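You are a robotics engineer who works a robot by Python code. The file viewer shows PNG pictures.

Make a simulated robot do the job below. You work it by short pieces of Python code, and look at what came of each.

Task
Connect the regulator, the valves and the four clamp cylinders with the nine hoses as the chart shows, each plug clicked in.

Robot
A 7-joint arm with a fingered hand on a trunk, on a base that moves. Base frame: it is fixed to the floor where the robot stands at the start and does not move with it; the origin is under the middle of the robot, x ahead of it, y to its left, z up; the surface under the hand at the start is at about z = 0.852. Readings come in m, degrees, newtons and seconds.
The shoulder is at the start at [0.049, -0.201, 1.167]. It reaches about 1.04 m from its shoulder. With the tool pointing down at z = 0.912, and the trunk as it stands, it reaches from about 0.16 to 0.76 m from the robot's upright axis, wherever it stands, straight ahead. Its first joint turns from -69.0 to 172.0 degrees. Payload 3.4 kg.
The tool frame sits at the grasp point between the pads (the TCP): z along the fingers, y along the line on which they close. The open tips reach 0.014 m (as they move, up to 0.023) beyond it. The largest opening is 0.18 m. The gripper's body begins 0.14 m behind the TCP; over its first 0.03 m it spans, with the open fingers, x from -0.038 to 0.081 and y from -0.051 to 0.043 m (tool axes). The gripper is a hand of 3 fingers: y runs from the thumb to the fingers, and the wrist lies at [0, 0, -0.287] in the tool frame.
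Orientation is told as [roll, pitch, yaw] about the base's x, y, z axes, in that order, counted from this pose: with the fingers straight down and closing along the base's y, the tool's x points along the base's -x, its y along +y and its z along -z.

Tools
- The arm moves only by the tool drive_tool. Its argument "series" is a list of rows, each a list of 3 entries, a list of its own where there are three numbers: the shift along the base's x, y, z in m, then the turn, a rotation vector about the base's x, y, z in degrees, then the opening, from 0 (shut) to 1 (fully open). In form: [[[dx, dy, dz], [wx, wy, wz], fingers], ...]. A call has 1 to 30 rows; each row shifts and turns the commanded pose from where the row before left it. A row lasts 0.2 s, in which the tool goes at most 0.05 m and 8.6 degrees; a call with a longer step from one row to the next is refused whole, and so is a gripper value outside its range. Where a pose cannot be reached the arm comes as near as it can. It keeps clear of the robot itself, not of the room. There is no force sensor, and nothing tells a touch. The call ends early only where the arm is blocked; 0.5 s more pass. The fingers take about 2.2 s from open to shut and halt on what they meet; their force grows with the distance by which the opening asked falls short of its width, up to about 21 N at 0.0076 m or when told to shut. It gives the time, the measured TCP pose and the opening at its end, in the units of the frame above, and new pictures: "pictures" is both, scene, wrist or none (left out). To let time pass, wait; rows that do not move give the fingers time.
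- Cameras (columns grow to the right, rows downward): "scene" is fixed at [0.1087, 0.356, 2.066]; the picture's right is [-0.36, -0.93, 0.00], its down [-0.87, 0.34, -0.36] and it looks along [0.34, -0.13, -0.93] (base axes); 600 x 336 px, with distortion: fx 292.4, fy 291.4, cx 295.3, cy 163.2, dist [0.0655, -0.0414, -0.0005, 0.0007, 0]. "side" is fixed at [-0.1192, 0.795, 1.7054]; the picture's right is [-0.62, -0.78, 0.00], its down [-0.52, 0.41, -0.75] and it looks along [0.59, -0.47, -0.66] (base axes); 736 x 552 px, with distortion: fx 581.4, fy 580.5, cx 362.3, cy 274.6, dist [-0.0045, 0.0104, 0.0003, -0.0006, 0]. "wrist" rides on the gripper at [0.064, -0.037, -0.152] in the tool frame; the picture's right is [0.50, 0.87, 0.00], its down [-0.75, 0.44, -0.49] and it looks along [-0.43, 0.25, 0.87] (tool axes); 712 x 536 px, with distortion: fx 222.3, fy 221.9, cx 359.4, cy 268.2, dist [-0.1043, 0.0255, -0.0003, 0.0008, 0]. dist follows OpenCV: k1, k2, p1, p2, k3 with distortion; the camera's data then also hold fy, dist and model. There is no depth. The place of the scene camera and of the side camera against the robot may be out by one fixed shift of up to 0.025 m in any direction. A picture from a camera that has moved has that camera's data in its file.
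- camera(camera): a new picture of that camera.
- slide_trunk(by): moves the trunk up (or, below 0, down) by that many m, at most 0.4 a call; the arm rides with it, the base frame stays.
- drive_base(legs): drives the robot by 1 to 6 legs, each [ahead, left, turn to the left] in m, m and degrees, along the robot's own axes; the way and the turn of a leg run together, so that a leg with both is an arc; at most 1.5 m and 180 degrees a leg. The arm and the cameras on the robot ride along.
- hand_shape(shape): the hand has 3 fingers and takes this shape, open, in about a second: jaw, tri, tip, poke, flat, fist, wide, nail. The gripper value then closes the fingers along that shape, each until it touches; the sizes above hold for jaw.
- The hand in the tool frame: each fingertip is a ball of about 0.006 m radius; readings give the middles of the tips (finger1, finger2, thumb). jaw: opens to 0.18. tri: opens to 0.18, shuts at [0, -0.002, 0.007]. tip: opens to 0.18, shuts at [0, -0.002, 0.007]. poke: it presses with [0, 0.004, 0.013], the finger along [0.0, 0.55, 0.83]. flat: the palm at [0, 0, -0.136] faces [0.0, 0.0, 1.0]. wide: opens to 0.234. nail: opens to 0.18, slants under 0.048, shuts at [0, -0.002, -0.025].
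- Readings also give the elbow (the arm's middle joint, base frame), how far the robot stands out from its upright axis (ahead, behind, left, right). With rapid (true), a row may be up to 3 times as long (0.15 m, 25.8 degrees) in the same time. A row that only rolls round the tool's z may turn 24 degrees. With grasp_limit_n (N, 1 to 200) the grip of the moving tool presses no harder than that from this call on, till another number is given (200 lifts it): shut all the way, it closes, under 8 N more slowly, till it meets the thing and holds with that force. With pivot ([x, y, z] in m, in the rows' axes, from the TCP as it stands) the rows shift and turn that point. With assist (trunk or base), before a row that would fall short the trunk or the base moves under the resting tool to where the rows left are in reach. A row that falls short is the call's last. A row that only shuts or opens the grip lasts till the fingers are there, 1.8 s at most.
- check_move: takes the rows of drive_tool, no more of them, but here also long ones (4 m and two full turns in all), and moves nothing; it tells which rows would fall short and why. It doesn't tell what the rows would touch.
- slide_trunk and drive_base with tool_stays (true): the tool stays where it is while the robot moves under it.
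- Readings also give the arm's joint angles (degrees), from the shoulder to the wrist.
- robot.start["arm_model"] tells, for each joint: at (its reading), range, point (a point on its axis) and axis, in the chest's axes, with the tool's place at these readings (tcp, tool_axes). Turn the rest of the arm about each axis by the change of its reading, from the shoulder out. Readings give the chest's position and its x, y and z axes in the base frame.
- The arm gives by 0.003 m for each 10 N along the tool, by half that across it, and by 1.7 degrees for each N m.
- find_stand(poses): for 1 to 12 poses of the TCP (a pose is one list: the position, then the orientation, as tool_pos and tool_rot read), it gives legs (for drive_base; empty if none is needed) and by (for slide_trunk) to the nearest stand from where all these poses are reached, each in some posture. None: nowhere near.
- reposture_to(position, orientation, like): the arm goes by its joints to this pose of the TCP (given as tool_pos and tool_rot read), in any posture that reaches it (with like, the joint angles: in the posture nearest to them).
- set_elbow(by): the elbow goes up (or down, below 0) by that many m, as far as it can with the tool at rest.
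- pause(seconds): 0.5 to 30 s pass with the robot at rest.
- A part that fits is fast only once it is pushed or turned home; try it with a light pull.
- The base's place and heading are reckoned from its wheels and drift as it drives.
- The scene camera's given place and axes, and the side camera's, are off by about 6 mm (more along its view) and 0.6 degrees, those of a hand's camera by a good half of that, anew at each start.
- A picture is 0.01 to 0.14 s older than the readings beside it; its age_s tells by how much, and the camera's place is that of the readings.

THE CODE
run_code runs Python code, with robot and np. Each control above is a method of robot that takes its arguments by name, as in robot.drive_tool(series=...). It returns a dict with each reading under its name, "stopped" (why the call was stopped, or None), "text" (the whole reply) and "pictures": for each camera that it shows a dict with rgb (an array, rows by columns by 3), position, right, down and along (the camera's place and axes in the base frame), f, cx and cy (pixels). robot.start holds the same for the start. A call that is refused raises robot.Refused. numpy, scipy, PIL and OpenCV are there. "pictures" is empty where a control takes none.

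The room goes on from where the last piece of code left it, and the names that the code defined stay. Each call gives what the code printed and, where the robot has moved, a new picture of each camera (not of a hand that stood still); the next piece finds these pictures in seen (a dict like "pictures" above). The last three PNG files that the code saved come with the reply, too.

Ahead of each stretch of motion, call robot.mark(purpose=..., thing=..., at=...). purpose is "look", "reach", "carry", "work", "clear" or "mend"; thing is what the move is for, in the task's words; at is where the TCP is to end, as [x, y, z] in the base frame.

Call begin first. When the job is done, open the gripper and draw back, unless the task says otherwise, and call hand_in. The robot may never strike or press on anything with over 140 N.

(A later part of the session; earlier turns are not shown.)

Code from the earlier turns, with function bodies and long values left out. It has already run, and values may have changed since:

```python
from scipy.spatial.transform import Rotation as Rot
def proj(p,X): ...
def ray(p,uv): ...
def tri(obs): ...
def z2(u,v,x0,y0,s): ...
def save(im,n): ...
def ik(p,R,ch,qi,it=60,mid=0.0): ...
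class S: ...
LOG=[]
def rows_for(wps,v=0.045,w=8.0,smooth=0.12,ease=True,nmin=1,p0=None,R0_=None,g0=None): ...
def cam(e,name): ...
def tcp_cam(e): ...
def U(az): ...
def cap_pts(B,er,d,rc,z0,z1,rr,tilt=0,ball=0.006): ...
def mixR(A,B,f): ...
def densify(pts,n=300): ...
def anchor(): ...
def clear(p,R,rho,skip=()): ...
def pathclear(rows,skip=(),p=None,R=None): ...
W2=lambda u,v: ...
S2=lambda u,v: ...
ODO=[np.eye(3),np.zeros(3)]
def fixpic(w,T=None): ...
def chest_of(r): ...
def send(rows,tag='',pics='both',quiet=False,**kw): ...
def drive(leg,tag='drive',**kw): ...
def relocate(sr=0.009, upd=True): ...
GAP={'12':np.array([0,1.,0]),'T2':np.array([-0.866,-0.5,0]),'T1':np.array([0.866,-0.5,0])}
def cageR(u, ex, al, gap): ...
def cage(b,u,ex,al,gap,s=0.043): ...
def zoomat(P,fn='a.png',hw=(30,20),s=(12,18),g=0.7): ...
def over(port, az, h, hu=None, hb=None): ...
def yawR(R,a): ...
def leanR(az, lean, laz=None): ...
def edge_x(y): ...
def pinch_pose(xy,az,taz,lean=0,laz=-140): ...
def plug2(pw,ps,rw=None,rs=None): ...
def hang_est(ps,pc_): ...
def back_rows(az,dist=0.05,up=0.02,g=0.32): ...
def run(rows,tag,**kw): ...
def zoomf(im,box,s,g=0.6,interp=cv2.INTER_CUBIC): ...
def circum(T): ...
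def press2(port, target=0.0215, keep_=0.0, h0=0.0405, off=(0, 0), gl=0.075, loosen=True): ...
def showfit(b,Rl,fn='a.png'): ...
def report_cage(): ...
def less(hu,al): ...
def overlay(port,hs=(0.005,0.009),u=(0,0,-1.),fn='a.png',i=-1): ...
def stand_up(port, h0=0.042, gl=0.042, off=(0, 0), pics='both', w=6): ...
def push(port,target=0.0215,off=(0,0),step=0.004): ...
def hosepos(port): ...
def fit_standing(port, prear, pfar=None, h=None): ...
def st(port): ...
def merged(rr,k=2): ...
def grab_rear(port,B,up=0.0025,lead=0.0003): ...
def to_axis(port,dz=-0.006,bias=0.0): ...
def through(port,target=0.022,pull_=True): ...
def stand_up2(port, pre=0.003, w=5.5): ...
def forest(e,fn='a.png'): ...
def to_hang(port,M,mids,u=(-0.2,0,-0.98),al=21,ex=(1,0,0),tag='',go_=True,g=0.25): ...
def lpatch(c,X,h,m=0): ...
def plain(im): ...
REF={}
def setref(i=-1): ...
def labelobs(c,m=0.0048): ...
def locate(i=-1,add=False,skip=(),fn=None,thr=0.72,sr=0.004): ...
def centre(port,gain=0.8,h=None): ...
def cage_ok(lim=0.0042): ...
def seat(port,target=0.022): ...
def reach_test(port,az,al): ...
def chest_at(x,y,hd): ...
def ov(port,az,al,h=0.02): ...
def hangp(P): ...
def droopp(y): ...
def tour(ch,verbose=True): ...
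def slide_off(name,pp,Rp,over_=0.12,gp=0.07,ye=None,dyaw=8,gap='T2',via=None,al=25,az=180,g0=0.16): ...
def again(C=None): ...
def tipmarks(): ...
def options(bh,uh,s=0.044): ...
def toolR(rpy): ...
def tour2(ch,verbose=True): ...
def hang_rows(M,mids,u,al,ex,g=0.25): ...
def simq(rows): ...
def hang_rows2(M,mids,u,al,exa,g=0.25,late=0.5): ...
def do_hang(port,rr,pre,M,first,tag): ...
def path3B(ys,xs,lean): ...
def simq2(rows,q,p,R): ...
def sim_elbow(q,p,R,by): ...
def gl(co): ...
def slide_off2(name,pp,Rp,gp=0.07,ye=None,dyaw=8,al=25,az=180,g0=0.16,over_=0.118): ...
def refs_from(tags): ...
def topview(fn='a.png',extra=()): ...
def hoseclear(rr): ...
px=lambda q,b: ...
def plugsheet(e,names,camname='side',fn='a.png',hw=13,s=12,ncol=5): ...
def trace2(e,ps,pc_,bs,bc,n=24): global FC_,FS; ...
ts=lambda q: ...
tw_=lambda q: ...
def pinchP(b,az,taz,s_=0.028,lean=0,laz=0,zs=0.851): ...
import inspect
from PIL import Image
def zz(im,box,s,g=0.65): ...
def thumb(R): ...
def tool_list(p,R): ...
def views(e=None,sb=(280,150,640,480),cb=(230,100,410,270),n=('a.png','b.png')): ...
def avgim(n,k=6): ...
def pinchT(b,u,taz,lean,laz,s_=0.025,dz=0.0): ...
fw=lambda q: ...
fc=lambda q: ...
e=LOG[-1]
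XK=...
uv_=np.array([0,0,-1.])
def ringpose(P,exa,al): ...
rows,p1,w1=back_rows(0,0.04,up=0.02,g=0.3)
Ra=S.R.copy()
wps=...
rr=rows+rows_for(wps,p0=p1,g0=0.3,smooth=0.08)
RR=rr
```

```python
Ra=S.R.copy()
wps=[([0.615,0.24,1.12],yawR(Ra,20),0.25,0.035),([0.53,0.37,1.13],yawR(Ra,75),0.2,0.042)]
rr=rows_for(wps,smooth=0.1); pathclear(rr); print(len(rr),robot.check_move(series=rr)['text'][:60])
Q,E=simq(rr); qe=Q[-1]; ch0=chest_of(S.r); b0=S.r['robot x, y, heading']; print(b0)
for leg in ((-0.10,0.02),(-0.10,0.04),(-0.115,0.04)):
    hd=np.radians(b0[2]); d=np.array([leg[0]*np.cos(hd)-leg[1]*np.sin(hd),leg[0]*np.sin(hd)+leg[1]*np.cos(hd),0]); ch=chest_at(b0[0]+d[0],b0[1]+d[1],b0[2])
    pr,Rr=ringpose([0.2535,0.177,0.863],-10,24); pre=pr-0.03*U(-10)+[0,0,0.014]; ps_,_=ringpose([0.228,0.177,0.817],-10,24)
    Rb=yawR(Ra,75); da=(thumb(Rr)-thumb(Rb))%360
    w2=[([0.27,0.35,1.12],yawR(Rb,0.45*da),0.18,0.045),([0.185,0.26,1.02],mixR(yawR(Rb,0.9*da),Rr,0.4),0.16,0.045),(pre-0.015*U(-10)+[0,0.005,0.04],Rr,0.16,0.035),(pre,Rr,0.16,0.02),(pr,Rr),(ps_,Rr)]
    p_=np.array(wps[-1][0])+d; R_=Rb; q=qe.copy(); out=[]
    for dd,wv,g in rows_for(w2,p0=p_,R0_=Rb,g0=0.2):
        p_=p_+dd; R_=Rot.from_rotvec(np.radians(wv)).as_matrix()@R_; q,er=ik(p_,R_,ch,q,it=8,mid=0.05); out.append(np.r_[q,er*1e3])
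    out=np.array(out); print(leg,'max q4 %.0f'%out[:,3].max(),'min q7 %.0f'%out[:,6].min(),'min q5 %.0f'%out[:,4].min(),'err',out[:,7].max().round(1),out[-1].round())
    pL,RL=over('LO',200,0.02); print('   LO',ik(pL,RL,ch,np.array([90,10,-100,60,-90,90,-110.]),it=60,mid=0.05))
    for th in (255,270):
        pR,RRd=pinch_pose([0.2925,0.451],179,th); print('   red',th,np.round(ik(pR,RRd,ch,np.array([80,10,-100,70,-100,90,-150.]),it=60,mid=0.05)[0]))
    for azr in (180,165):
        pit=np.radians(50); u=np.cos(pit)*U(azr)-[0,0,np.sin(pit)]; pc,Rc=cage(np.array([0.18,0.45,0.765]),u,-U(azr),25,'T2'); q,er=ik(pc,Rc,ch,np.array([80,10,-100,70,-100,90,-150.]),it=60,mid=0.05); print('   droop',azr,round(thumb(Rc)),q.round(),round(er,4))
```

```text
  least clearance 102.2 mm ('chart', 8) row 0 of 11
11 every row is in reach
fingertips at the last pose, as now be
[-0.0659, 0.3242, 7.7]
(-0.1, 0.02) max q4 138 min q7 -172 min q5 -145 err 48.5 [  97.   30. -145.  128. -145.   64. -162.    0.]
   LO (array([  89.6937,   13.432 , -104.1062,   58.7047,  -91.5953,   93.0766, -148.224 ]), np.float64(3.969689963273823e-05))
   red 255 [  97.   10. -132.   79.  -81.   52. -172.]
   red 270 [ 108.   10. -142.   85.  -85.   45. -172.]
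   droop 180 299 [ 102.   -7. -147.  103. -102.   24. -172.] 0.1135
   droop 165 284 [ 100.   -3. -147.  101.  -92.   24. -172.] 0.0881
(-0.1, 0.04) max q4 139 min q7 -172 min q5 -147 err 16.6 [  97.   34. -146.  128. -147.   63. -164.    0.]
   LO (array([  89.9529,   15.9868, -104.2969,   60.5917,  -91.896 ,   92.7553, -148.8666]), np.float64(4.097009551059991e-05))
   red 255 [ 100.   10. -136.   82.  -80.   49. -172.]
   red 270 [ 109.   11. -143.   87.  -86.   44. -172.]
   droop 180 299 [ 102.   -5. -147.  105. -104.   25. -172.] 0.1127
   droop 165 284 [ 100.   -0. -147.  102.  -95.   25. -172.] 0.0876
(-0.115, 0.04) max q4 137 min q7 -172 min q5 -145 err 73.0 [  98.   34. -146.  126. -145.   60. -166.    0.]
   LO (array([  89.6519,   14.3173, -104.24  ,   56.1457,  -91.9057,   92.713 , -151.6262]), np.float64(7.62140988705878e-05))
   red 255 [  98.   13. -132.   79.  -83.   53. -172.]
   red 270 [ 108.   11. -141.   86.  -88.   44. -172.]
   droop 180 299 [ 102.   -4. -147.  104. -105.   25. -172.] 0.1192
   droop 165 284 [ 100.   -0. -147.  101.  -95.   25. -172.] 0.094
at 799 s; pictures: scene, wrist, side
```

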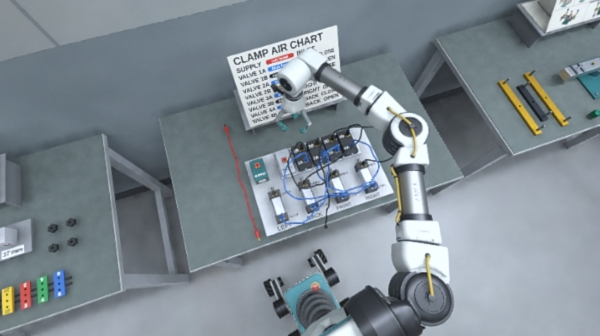

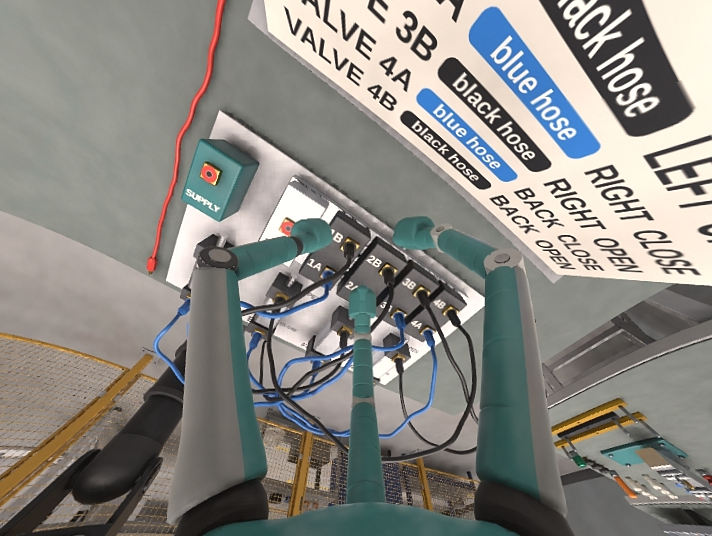

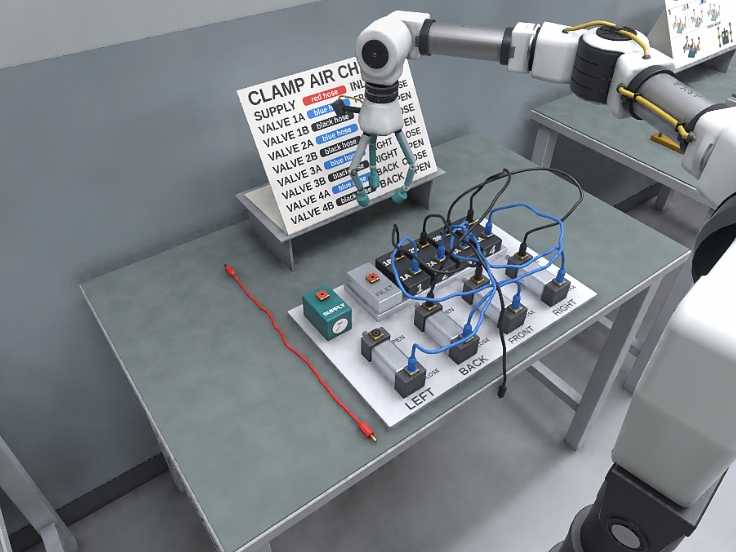

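```python
def follow(wps_,p_,R_,q,ch,g0=0.2):
    out=[]
    for dd,wv,g in rows_for(wps_,p0=p_,R0_=R_,g0=g0):
        p_=p_+dd; R_=Rot.from_rotvec(np.radians(wv)).as_matrix()@R_; q,er=ik(p_,R_,ch,q,it=10,mid=0.05); out.append(np.r_[q,er*1e3])
    return np.array(out),p_,R_
for leg in ((-0.06,0.03),(-0.08,0.03),(-0.10,0.04)):
  hd=np.radians(b0[2]); d=np.array([leg[0]*np.cos(hd)-leg[1]*np.sin(hd),leg[0]*np.sin(hd)+leg[1]*np.cos(hd),0]); ch=chest_at(b0[0]+d[0],b0[1]+d[1],b0[2])
  for exa in (-15,-25,-35):
    pr,Rr=ringpose([0.2535,0.177,0.863],exa,25); pre=pr-0.03*U(exa)+[0,0,0.014]; ps_,_=ringpose([0.225,0.183,0.817],exa,25)
    Rb=yawR(Ra,75); da=(thumb(Rr)-thumb(Rb))%360
    w2=[([0.27,0.35,1.11],yawR(Rb,0.45*da),0.18,0.045),([0.19,0.28,1.0],mixR(yawR(Rb,0.75*da),Rr,0.5),0.16,0.045),(pre-0.015*U(exa)+[0,0.005,0.035],Rr,0.16,0.035),(pre,Rr,0.16,0.02),(pr,Rr),(ps_,Rr)]
    out,_,_=follow(w2,np.array(wps[-1][0])+d,Rb,qe.copy(),ch); print(leg,exa,'max q4 %.0f'%out[:,3].max(),'min q7 %.0f'%out[:,6].min(),'min q5 %.0f'%out[:,4].min(),'err',out[:,7].max().round(1),out[-1].round(),round(clear(pr,Rr,0.02)[0]*1e3),round(clear(ps_,Rr,0.01)[0]*1e3))
  pR,RRd=pinch_pose([0.2925,0.451],179,-76); print('   red',np.round(ik(pR,RRd,ch,np.array([80,10,-100,70,-100,90,150.]),it=60,mid=0.05)[0]))
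  pit=np.radians(50); u=np.cos(pit)*U(180)-[0,0,np.sin(pit)]; pc,Rc=cage(np.array([0.18,0.45,0.765]),u,-U(180),25,'T2'); q,er=ik(pc,Rc,ch,np.array([80,10,-100,70,-100,90,150.]),it=60,mid=0.05); print('   droop',q.round(),round(er,4))
```

```text
(-0.06, 0.03) -15 max q4 143 min q7 -164 min q5 -148 err 0.0 [  88.   36. -138.  133. -148.   76. -160.    0.] 19 18
(-0.06, 0.03) -25 max q4 139 min q7 -159 min q5 -144 err 0.0 [  84.   36. -133.  130. -144.   80. -156.    0.] 17 14
(-0.06, 0.03) -35 max q4 136 min q7 -152 min q5 -138 err 0.0 [  83.   35. -130.  127. -138.   82. -149.    0.] 16 11
   red [  74.   18.  -99.   86. -105.   76.  155.]
   droop [  66.   18. -100.   85.  -98.   75.  137.] 0.0
(-0.08, 0.03) -15 max q4 140 min q7 -165 min q5 -146 err 0.0 [  90.   35. -139.  130. -146.   73. -162.    0.] 19 18
(-0.08, 0.03) -25 max q4 137 min q7 -162 min q5 -142 err 0.0 [  86.   36. -132.  128. -142.   78. -158.    0.] 17 14
(-0.08, 0.03) -35 max q4 133 min q7 -155 min q5 -137 err 0.0 [  84.   35. -129.  125. -137.   81. -152.    0.] 16 11
   red [  74.   17.  -98.   82. -104.   75.  152.]
   droop [ 66.  17. -99.  82. -97.  75. 134.] 0.0
(-0.1, 0.04) -15 max q4 138 min q7 -170 min q5 -145 err 0.0 [  93.   36. -140.  128. -145.   69. -164.    0.] 19 18
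(-0.1, 0.04) -25 max q4 134 min q7 -165 min q5 -141 err 0.0 [  88.   37. -134.  125. -141.   74. -161.    0.] 17 14
(-0.1, 0.04) -35 max q4 131 min q7 -160 min q5 -136 err 0.0 [  85.   38. -128.  123. -136.   78. -156.    0.] 16 11
   red [  74.   17.  -98.   79. -103.   75.  148.]
   droop [ 67.  17. -99.  79. -95.  76. 130.] 0.0
at 799 s; pictures: none, as the robot has not moved
```

```python
robot.mark(purpose='mend',thing='hanging plug of the black hose from valve 2B',at=[0.225,0.185,0.877])
send(rr,'left of board',pics=None)
drive([-0.085,0.035,0]); relocate(); REF.clear(); locate()
```

```text
t 802.1 stop None pos [0.5302 0.3687 1.1279] err [ 0.2 -1.3 -2.1] rot [ 0.  -0.2 -0. ] w 0.0348 q [96, 23, -90, 72, -86, 94, -111] tips [[21.0, 12.0, 6.7], [-20.7, 11.8, 8.3], [-0.2, -24.9, 8.2]]
t 803.9 stop None pos [0.4416 0.3903 1.128 ] err [0. 0. 0.] rot [0. 0. 0.] w 0.0348 q [97, 23, -90, 72, -86, 94, -111] tips [[21.0, 12.0, 6.7], [-21.8, 11.8, 7.8], [-0.2, -24.9, 8.2]]
  base [-0.1559, 0.3515, 7.3] None
  offsets {'INL': [1.8, -2.6], 'LO': [1.3, -2.2]}
  too few
  located: TOO FEW marks ['LO']
at 804 s; pictures: scene, wrist, side
```

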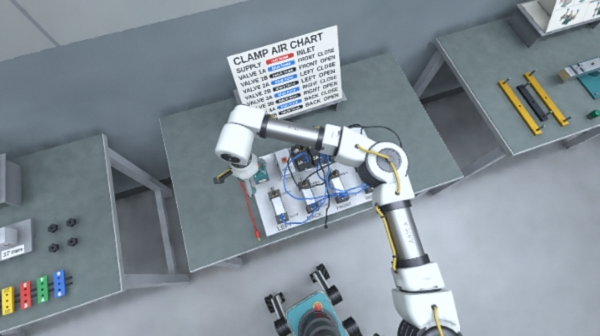

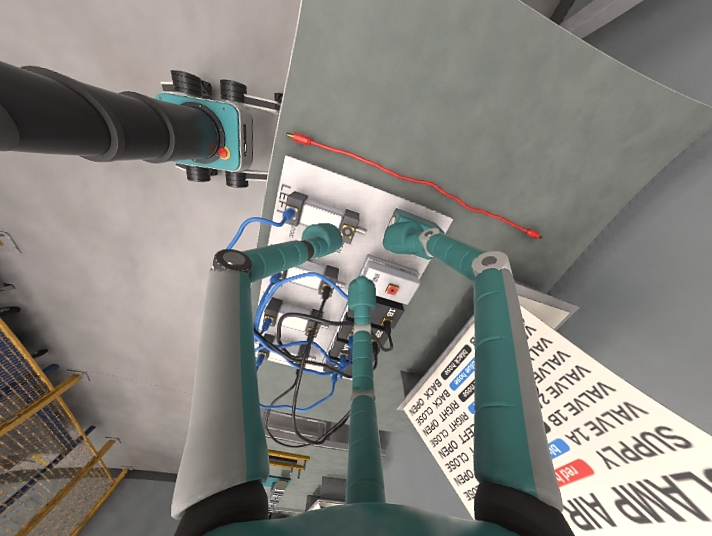

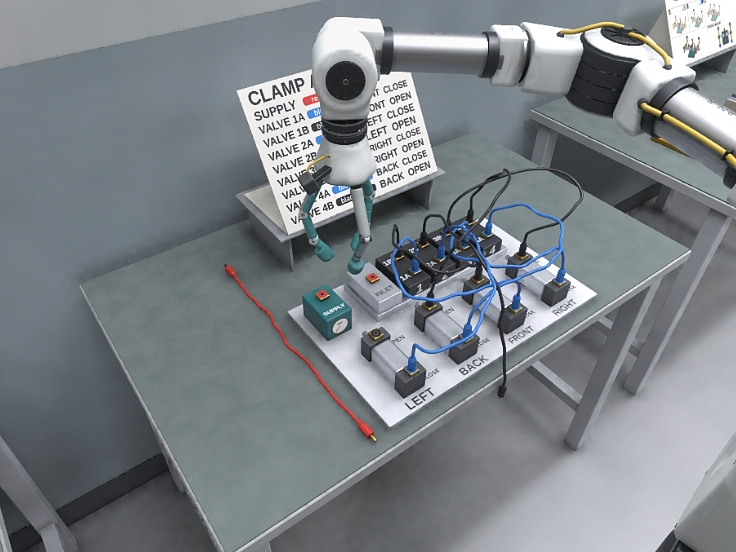

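```python
t=np.array([-0.0015,0.0024,0]); Rz=np.eye(3); e=LOG[-1]
e['pics']['wrist']=fixpic(e['pics']['wrist'],(Rz,t)); ODO[1]=Rz@ODO[1]+t; S.p=S.p+t; e.pop('cam',None); e.pop('tcp',None); relocate(upd=False)
exa=-22
pr,Rr=ringpose([0.2535,0.177,0.863],exa,25); pre=pr-0.03*U(exa)+[0,0,0.014]; ps_,_=ringpose([0.225,0.183,0.817],exa,25)
Rb=S.R.copy(); da=(thumb(Rr)-thumb(Rb))%360
w2=[([0.27,0.35,1.11],yawR(Rb,0.45*da),0.18,0.045),([0.19,0.28,1.0],mixR(yawR(Rb,0.75*da),Rr,0.5),0.16,0.045),(pre-0.015*U(exa)+[0,0.005,0.035],Rr,0.16,0.035),(pre,Rr,0.16,0.02)]
rr=rows_for(w2,smooth=0.1); pathclear(rr); hoseclear(rr)
ext=[[(pr-pre).tolist(),[0,0,0],0.16],[[-0.025,0,0],[0,0,0],0.04],[(ps_-pr+[0.025,0,0]).tolist(),[0,0,0],0.04]]
o=robot.check_move(series=rr+ext); print(len(rr),o['text'][:400])
if 'every row' in o['text']:
    send(rr+[[[0,0,0],[0,0,0],0.16]],'pre ring K2'); S.C0=np.array([0.251,0.176,0.84]); e=LOG[-1]; e['cam']=cam(e,'wrist'); e['tcp']=tcp_cam(e); zoomat(S.C0,hw=(60,40),s=(6,9)); tipmarks()
```

```text
offsets {'INL': [0.3, -0.2], 'LO': [-0.2, 0.2]}
  too few
  least clearance 37.9 mm ('table', 24) row 18 of 19
B2:114 B2:108 B2:106 B2:105 B2:105 B2:110 B3:109 B3:92 B3:74 B3:58 B3:47 B3:44 B3:44 B3:35 B3:30 B3:34 B3:35 B3:34 B3:35
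19 every row is in reach
fingertips at the last pose, as now bent (base frame): [[0.206, 0.191, 0.807], [0.246, 0.198, 0.822], [0.229, 0.158, 0.822]]
t 808.2 stop None pos [0.2229 0.1913 0.8851] err [0.  1.9 1.8] rot [ 0.4 -0.2  0. ] w 0.0283 q [87, 46, -121, 136, -138, 84, -171] tips [[18.7, 10.6, 6.8], [-17.6, 10.3, 6.8], [-0.3, -20.5, 8.0]]
  tips in side zoom [[1217.0, 461.0], [1080.0, 327.0], [1238.0, 288.0]] r 31
at 808 s; pictures: scene, wrist, side, a.png
```

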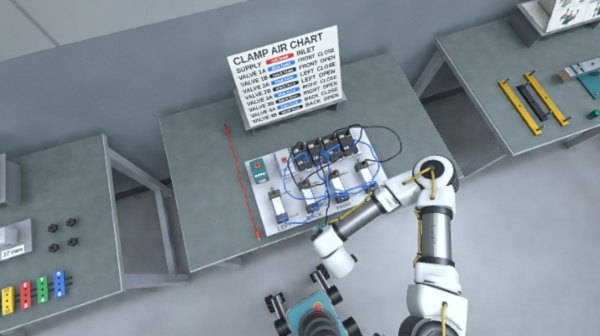

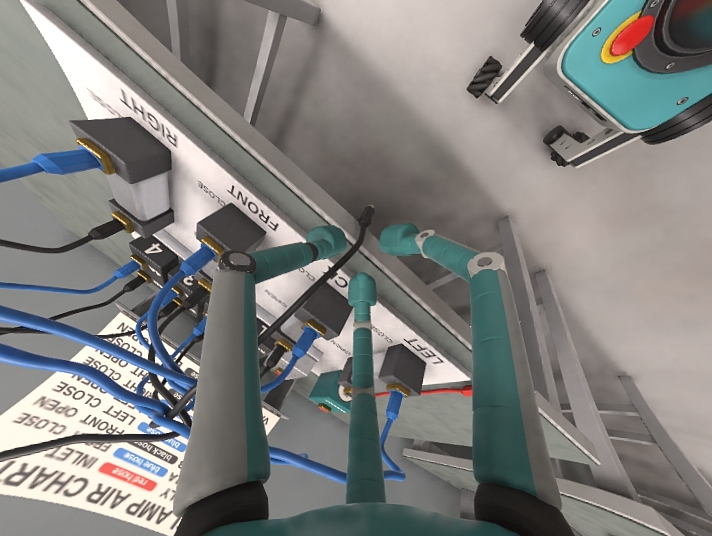

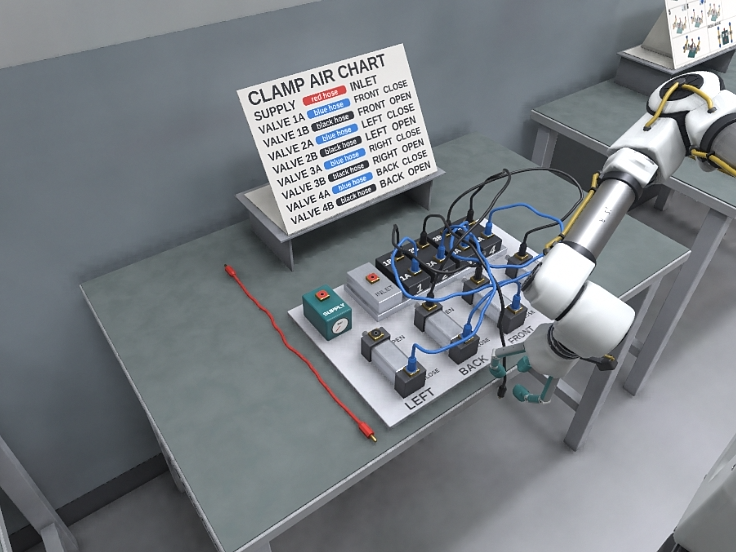

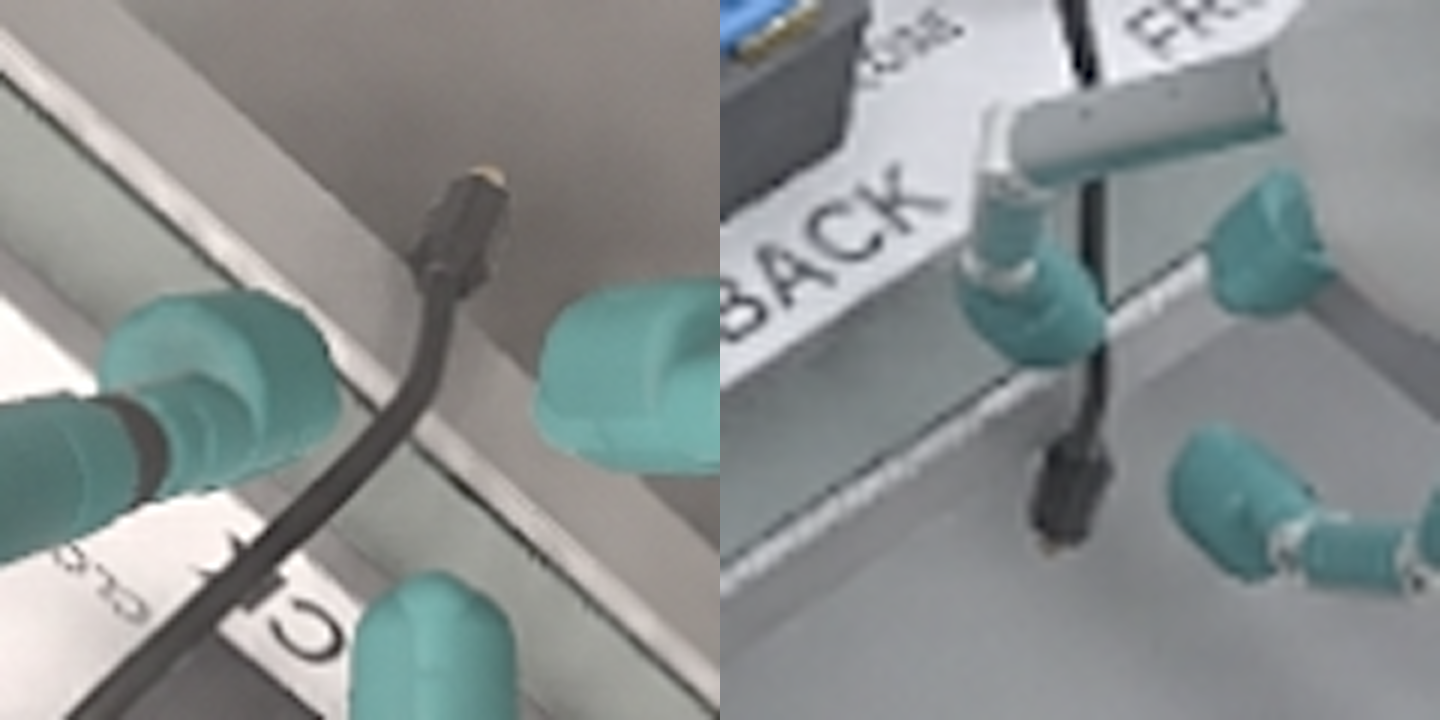

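```python
e=LOG[-1]; cw=e['cam']; cs=cam(e,'side')
def match(cw,pw,cs,ps):
    A=densify(np.array([W2(*q) for q in pw]),200); out=[]
    for q in ps:
        s2=S2(*q); d2=ray(cs,s2)[0]; d1=ray(cw,A); n_=np.cross(d1,d2); D=np.abs(n_@(cs['position']-cw['position']))/np.linalg.norm(n_,axis=1); k=D.argmin()
        out.append(np.r_[tri([(cw,A[k]),(cs,s2)])[0],D[k]*1e3])
    return np.array(out)
pw=[(484,178),(438,295),(427,375),(385,435),(310,515),(240,580),(160,650),(80,720)]
ps=[(1050,540),(1087,436),(1097,395),(1097,345),(1095,295),(1094,245),(1092,195),(1090,140),(1087,78)]
XK=match(cw,pw,cs,ps); print(XK.round(4)); print(e['tcp'][0],S.p)
S.az0,S.pit0=60,80; bh,uh=plug2((484,180),(1051,539),rw=(438,295),rs=(1087,436))
```

```text
[[0.251  0.1721 0.777  0.0434]
 [0.2445 0.1796 0.8255 0.0953]
 [0.2423 0.1838 0.8447 0.1093]
 [0.2454 0.1835 0.8577 0.1094]
 [0.2494 0.1825 0.8691 0.1994]
 [0.2533 0.1808 0.8795 0.213 ]
 [0.2578 0.1789 0.8898 0.1793]
 [0.2626 0.1767 0.9005 0.1928]
 [0.2682 0.1741 0.9121 0.182 ]]
[0.2217 0.1901 0.8856] [0.2229 0.1893 0.8833]
  ball [0.2493 0.1726 0.7779] az 299 pitch 82 res [-0.6, 0.6, 1.1, 1.2, -0.7, 0.1, -0.9, 1.2, 4.0, 0.1]
at 808 s; pictures: none, as the robot has not moved
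```

```python
anchor()
pr,Rr=ringpose([0.2468,0.1832,0.862],exa,25)
rows=rows_for([(pr-0.008*U(exa)+[0,0,0.003],Rr,0.15,0.014),(pr,Rr,0.13,0.007)],nmin=4)+[[[0,0,0],[0,0,0],0.12],[[0,0,0],[0,0,0],0.04]]
rows+=[[[-0.006,0.001,-0.001],[0,0,0],0.04],[[-0.008,0.002,-0.003],[0,0,0],0.04],[[-0.006,0.001,-0.006],[0,0,0],0.04]]
r=run(rows,'ringed K2'); report_cage(); zoomat(S.p+[0,0,-0.035],hw=(45,30),s=(8,12)); tipmarks()
```

```text
least clearance 17.3 mm ('table', 24) row 5 of 9
t 811.2 stop None pos [0.2252 0.1881 0.8574] err [ 1.2 -0.2 -0.9] rot [ 0.4 -0.2  0. ] w 0.0083 q [87, 44, -126, 133, -140, 81, -168] tips [[7.5, 5.0, 7.6], [-7.8, 4.6, 6.8], [-0.2, -8.3, 7.2]]
  tips [[7.5, 5.0, 7.6], [-7.8, 4.6, 6.8], [-0.2, -8.3, 7.2]] circ [-0.   0.5] 8.8
  tips in side zoom [[1125.0, 292.0], [1053.0, 215.0], [1142.0, 195.0]] r 40
at 811 s; pictures: scene, wrist, side, a.png
```

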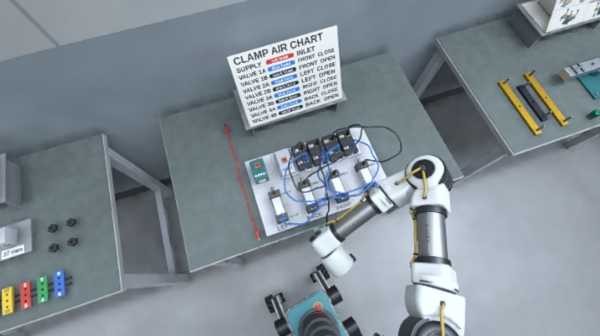

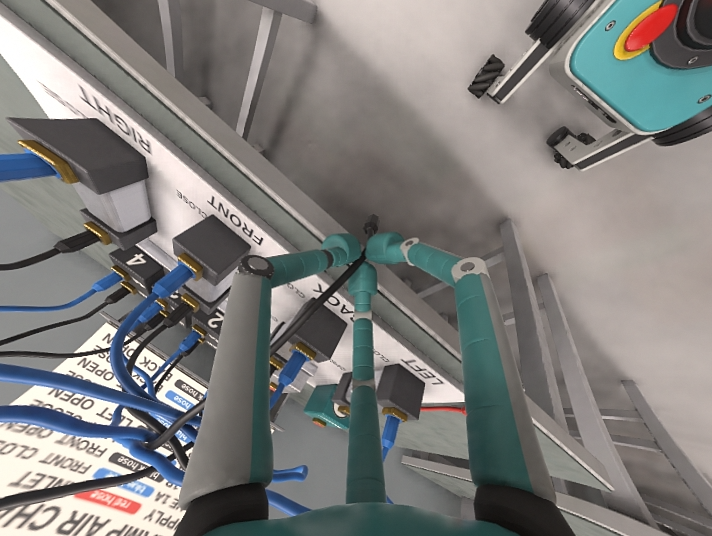

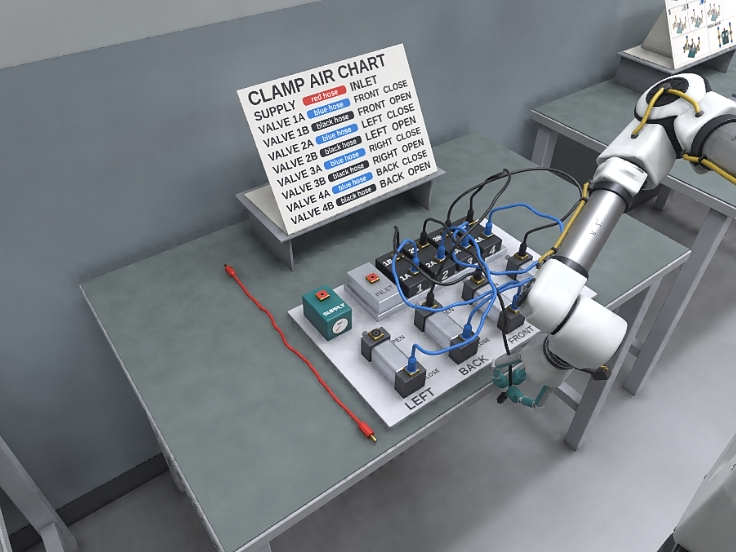

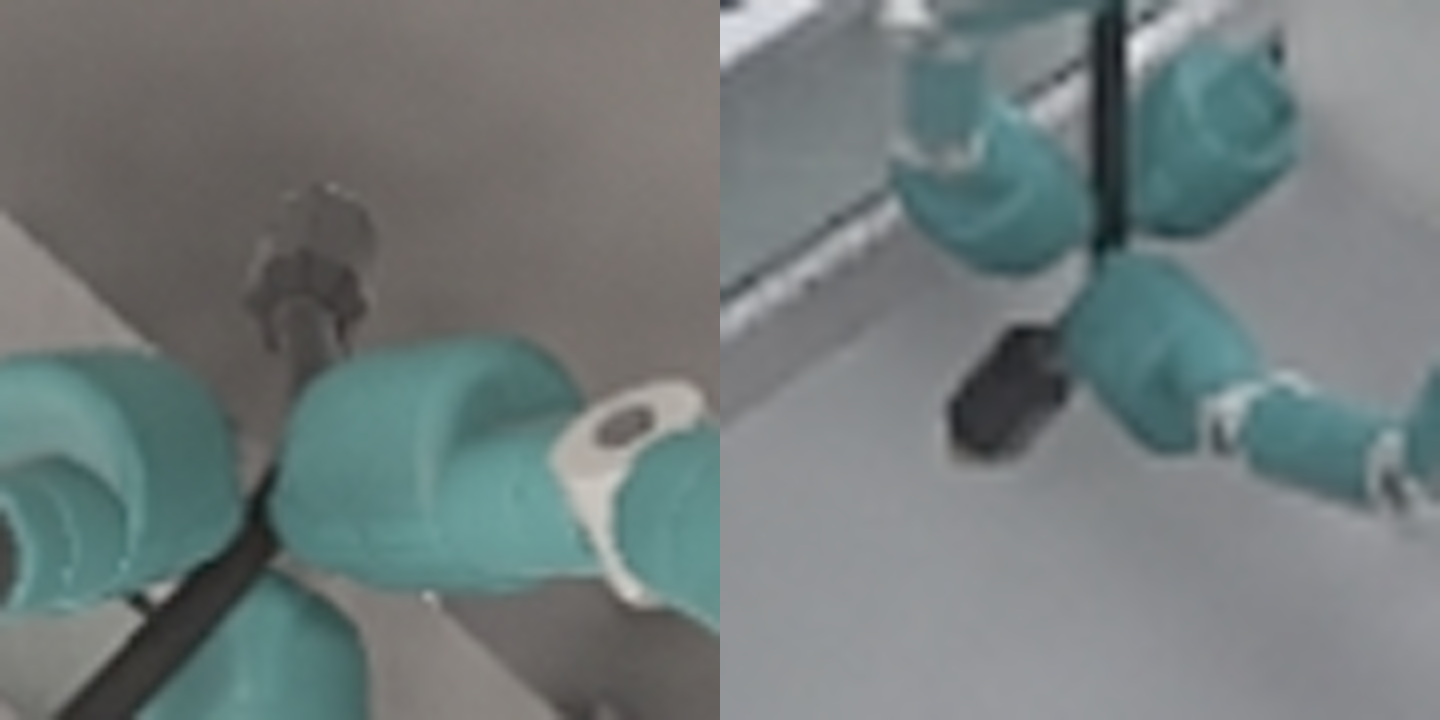

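```python
S.az0,S.pit0=-10,70; bh,uh=plug2((335,205),(967,443),rw=(303,305),rs=(1052,340))
e=LOG[-1]; p,R=e['tcp']; c=p+R@[0,0.0005,0.007]; tgt=bh-0.0438*uh; print('ring',c,'target',tgt,tgt-c,'in tool',R.T@uh, np.degrees(np.arccos(R[:,2]@uh)), clear(p+tgt-c,R,0.01))
views(n=('b.png','c.png'))
```

```text
ball [0.2473 0.1777 0.7692] az -9 pitch 72 res [-0.3, -0.0, -0.2, 0.6, -0.6, 0.6, 0.9, 1.4, 0.0, 0.1]
ring [0.2279 0.1875 0.8518] target [0.2341 0.1799 0.8109] [ 0.0063 -0.0076 -0.041 ] in tool [0.0885 0.1167 0.9892] 8.424352748464592 (np.float64(0.005315982647487022), 'table', 32)
at 811 s; pictures: b.png, c.png
```

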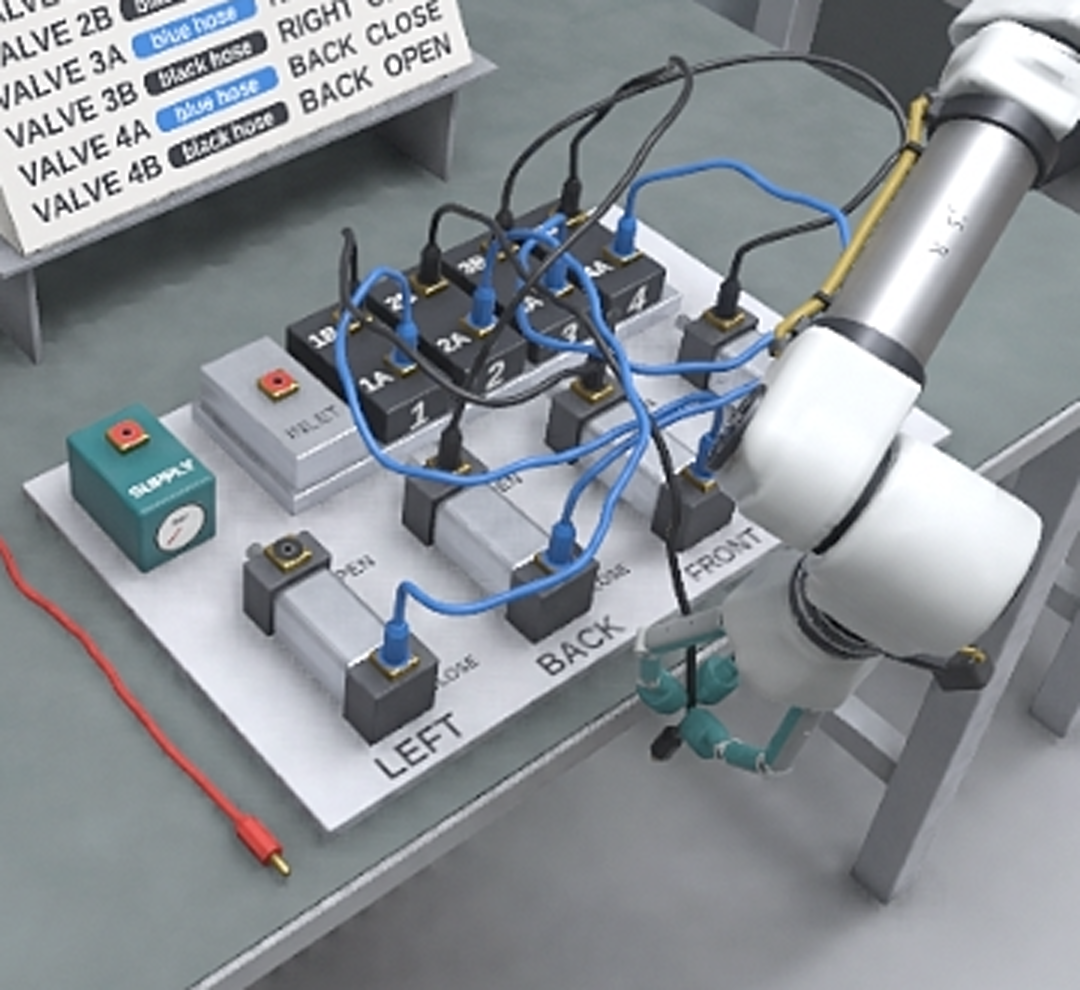

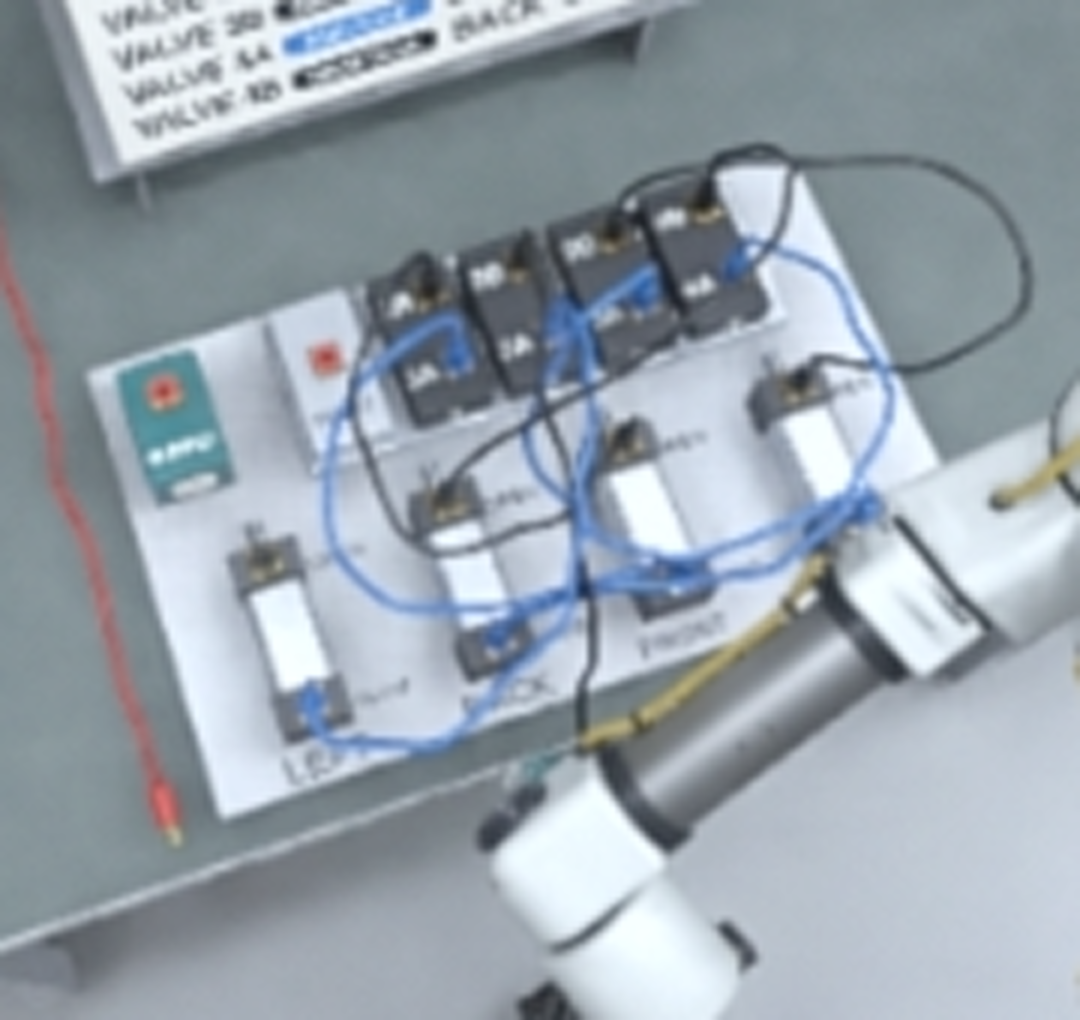

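```python
idx={l['tag']:i for i,l in enumerate(LOG)}
e0=LOG[idx['pre ring K2']]; cw0=e0['cam']; cs0=cam(e0,'side')
# zoom boxes used for that picture
def bxs(P,c,h_,s_): 
    m=proj(c,np.array(P))[0].astype(int); return (int(m[0]-h_),int(m[1]-h_),s_)
bw=bxs([0.251,0.176,0.84],cw0,60,6); bsd=bxs([0.251,0.176,0.84],cs0,40,9)
ed=np.array([edge_x(0.3)-edge_x(0.2),0.1,0]); ed/=np.linalg.norm(ed)
def line_pt(pw,ps):
    d1=ray(cw0,z2(*pw,*bw))[0]; d2=ray(cs0,z2(ps[0]-720,ps[1],*bsd))[0]; n1=np.cross(d1,ed); n2=np.cross(d2,ed)
    X=np.linalg.solve(np.array([n1,n2,[0,1,0]]),[n1@cw0['position'],n2@cs0['position'],0.18]); return X
print('top edge',line_pt((500,515),(800,513)),'slab bottom',line_pt((520,505),(800,538)),'apron bottom',line_pt((600,447),(800,598)), edge_x(0.18))
save(np.hstack([zoomf(cw0['rgb'],(bw[0]+60,bw[1]+50,bw[0]+120,bw[1]+110),12,0.8),zoomf(cs0['rgb'],(bsd[0]-15,bsd[1]+45,bsd[0]+25,bsd[1]+85),18,0.8)]),'a.png')
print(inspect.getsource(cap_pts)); 
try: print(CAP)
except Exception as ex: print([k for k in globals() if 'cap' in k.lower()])
```

```text
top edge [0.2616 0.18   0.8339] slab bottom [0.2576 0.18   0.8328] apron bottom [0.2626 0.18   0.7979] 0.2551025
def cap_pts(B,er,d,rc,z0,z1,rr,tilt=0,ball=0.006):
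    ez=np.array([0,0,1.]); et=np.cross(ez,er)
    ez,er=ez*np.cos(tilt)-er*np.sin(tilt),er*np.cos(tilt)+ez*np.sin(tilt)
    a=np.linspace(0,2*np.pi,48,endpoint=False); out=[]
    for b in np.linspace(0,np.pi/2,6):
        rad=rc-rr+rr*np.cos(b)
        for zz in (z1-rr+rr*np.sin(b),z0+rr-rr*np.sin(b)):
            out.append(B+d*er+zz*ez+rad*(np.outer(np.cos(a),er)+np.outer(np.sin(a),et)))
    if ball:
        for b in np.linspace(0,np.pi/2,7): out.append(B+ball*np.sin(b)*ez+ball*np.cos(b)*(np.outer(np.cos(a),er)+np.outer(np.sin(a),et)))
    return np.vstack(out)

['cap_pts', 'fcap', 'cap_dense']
at 811 s; pictures: a.png
```

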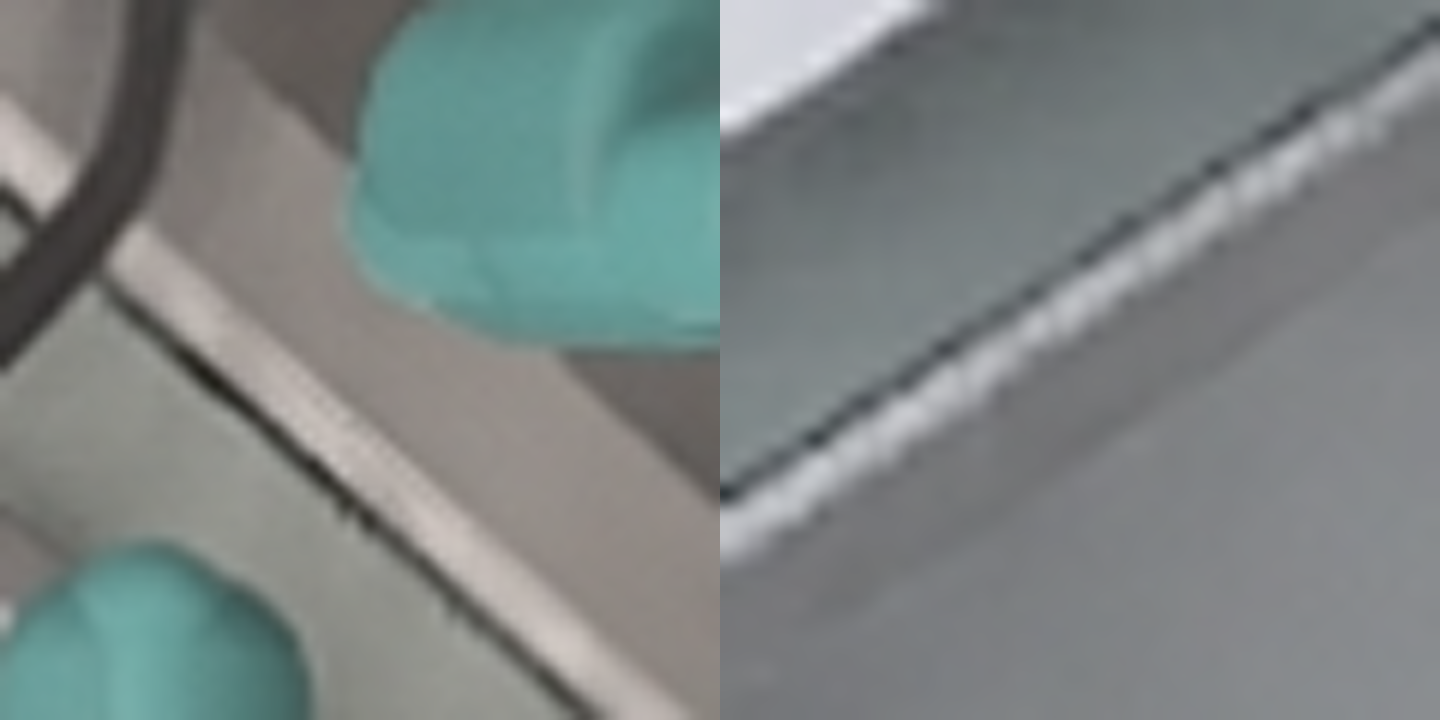

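```python
anchor(); c=S.p+S.R@[0,0,0.007]
Ru=leanR(256,3,300); dsl=np.array([-0.42,0.23,-0.878])
c1=c+[-0.008,0.006,0.004]; c2=c1+0.03*dsl
rr=rows_for([(c1-Ru@[0,0,0.007],Ru,0.04),(c2-Ru@[0,0,0.007],Ru,0.04,0.010)],w=7,smooth=0.05); rr=[[a,b_,0.04] for a,b_,_ in rr]
print(simq(rr)[0][-1].round()); hoseclear(rr)
r=run(rr,'slide K2 a')
if r: report_cage(); zoomat(S.p+[0,0,-0.03],hw=(45,30),s=(8,12)); tipmarks()
```

```text
[ 104.   42. -147.  117. -104.   41. -172.]
B3:46 B3:39 B3:33 B3:28 B3:24 B3:22 B3:26 B3:30 B3:35 B3:38
  least clearance 17.3 mm ('table', 32) row 9 of 10
NOT SENT would fall short: row 6 (row 6: joint 3, 7 at its end (1 is at the shoulder); short by 0.001 m and 6.0 degrees; another posture of the arm reaches the last pose; with assist the robot looks for a place from which the rows are in reach)
fingertips at the last pose, as now bent (base frame): [[0.204, 0.205, 0.829], [0.218, 0.201, 0.829], [0.208, 0.191, 0.827]]
sim n 10 q [ 104.   42. -147.  117. -104.   41. -172.] worst 0.0158 margin 0 elbow [ 0.22 -0.05  1.39]
at 811 s; pictures: scene, wrist, side
```

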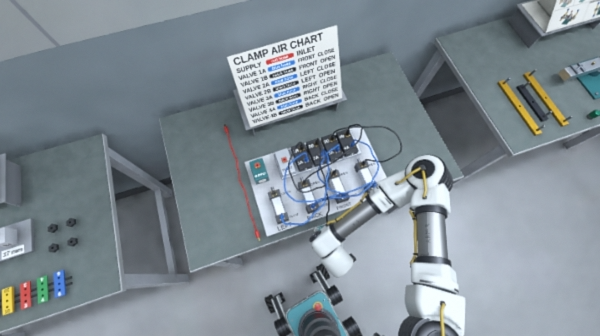

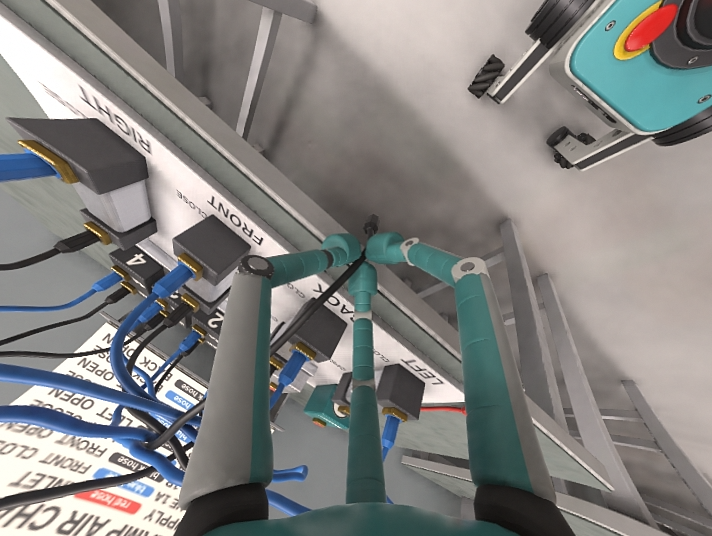

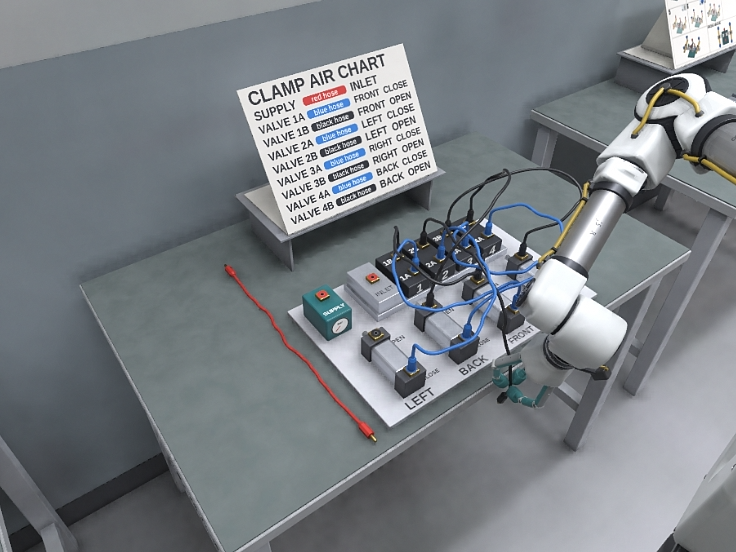

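```python
for th,ln,lz in ((245,0,0),(240,3,320),(235,6,320),(230,8,320),(240,5,20),(245,6,40)):
    Ru=leanR(th,ln,lz); c1=c+[-0.008,0.022,0.006]; dsl=np.array([-0.42,0.34,-0.84]); c2=c1+0.055*dsl
    rr=rows_for([(c1-Ru@[0,0,0.007],Ru,0.04),(c2-Ru@[0,0,0.007],Ru,0.04,0.012)],w=7,smooth=0.05)
    o=robot.check_move(series=rr); hd_=np.array([0.315,0.15,0.99])-c1; hd_/=np.linalg.norm(hd_); ht=Ru.T@hd_
    print(th,ln,lz,simq(rr)[0][-1].round(),'OK' if 'every row' in o['text'] else o['text'][:120],'hose vs axis %.0f'%np.degrees(np.arccos(-ht[2])),'hose az in tool %.0f'%np.degrees(np.arctan2(ht[1],ht[0])),'gap %.0f'%np.degrees(np.arctan2(GAP['T2'][1],GAP['T2'][0])))
```

```text
245 0 0 [  85.   47. -124.  116. -112.   59. -161.] OK hose vs axis 40 hose az in tool -173 gap -150
240 3 320 [  84.   49. -123.  115. -108.   57. -162.] OK hose vs axis 37 hose az in tool -179 gap -150
235 6 320 [  83.   51. -121.  113. -104.   56. -162.] OK hose vs axis 34 hose az in tool 176 gap -150
230 8 320 [  82.   52. -120.  111. -102.   56. -161.] OK hose vs axis 32 hose az in tool 170 gap -150
240 5 20 [  84.   46. -122.  112. -105.   61. -162.] OK hose vs axis 37 hose az in tool -173 gap -150
245 6 40 [  85.   44. -123.  111. -105.   63. -165.] OK hose vs axis 39 hose az in tool -166 gap -150
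at 811 s; pictures: scene, wrist, side
```

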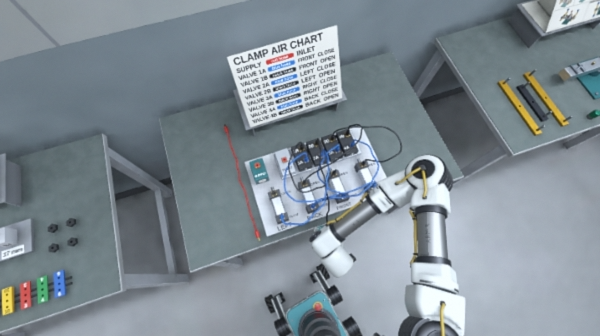

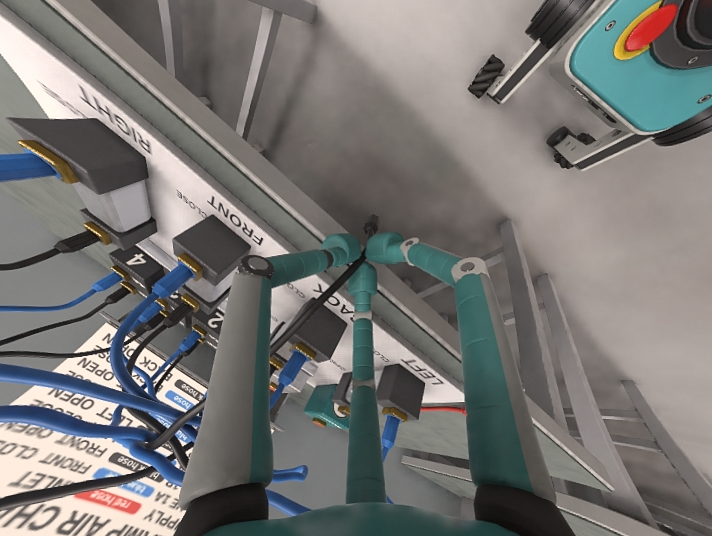

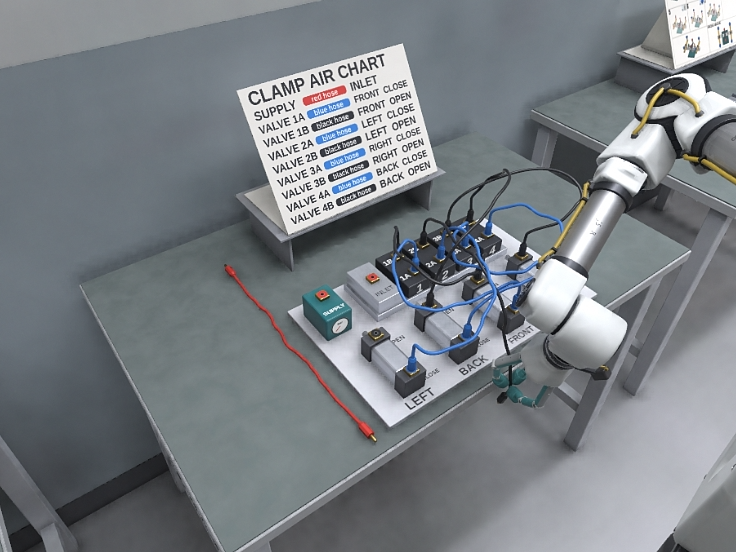

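```python
Ru=leanR(248,2,330); c1=c+[-0.006,0.018,0.003]; dsl=np.array([-0.36,0.28,-0.89]); c2=c1+0.032*dsl
rr=rows_for([(c1-Ru@[0,0,0.007],Ru,0.04),(c2-Ru@[0,0,0.007],Ru,0.04,0.010)],w=7.5,smooth=0.05); rr=[[a,b_,0.04] for a,b_,_ in rr]
r=run(rr,'slide K2 a')
if r: report_cage(); zoomat(S.p+[0,0,-0.03],hw=(45,30),s=(8,12)); tipmarks()
```

```text
least clearance 12.0 mm ('table', 32) row 9 of 10
t 813.9 stop None pos [0.2097 0.2121 0.8311] err [-0.9 -1.7 -2.4] rot [ 0.1  0.1 -0. ] w 0.0049 q [94, 47, -133, 115, -105, 52, -169] tips [[7.7, 5.2, 7.4], [-9.0, 6.1, 6.7], [-0.2, -7.4, 8.1]]
  tips [[7.7, 5.2, 7.4], [-9.0, 6.1, 6.7], [-0.2, -7.4, 8.1]] circ [-0.9  1.8] 9.2
  tips in side zoom [[1115.0, 328.0], [1060.0, 240.0], [1166.0, 271.0]] r 40
at 814 s; pictures: scene, wrist, side, a.png
```

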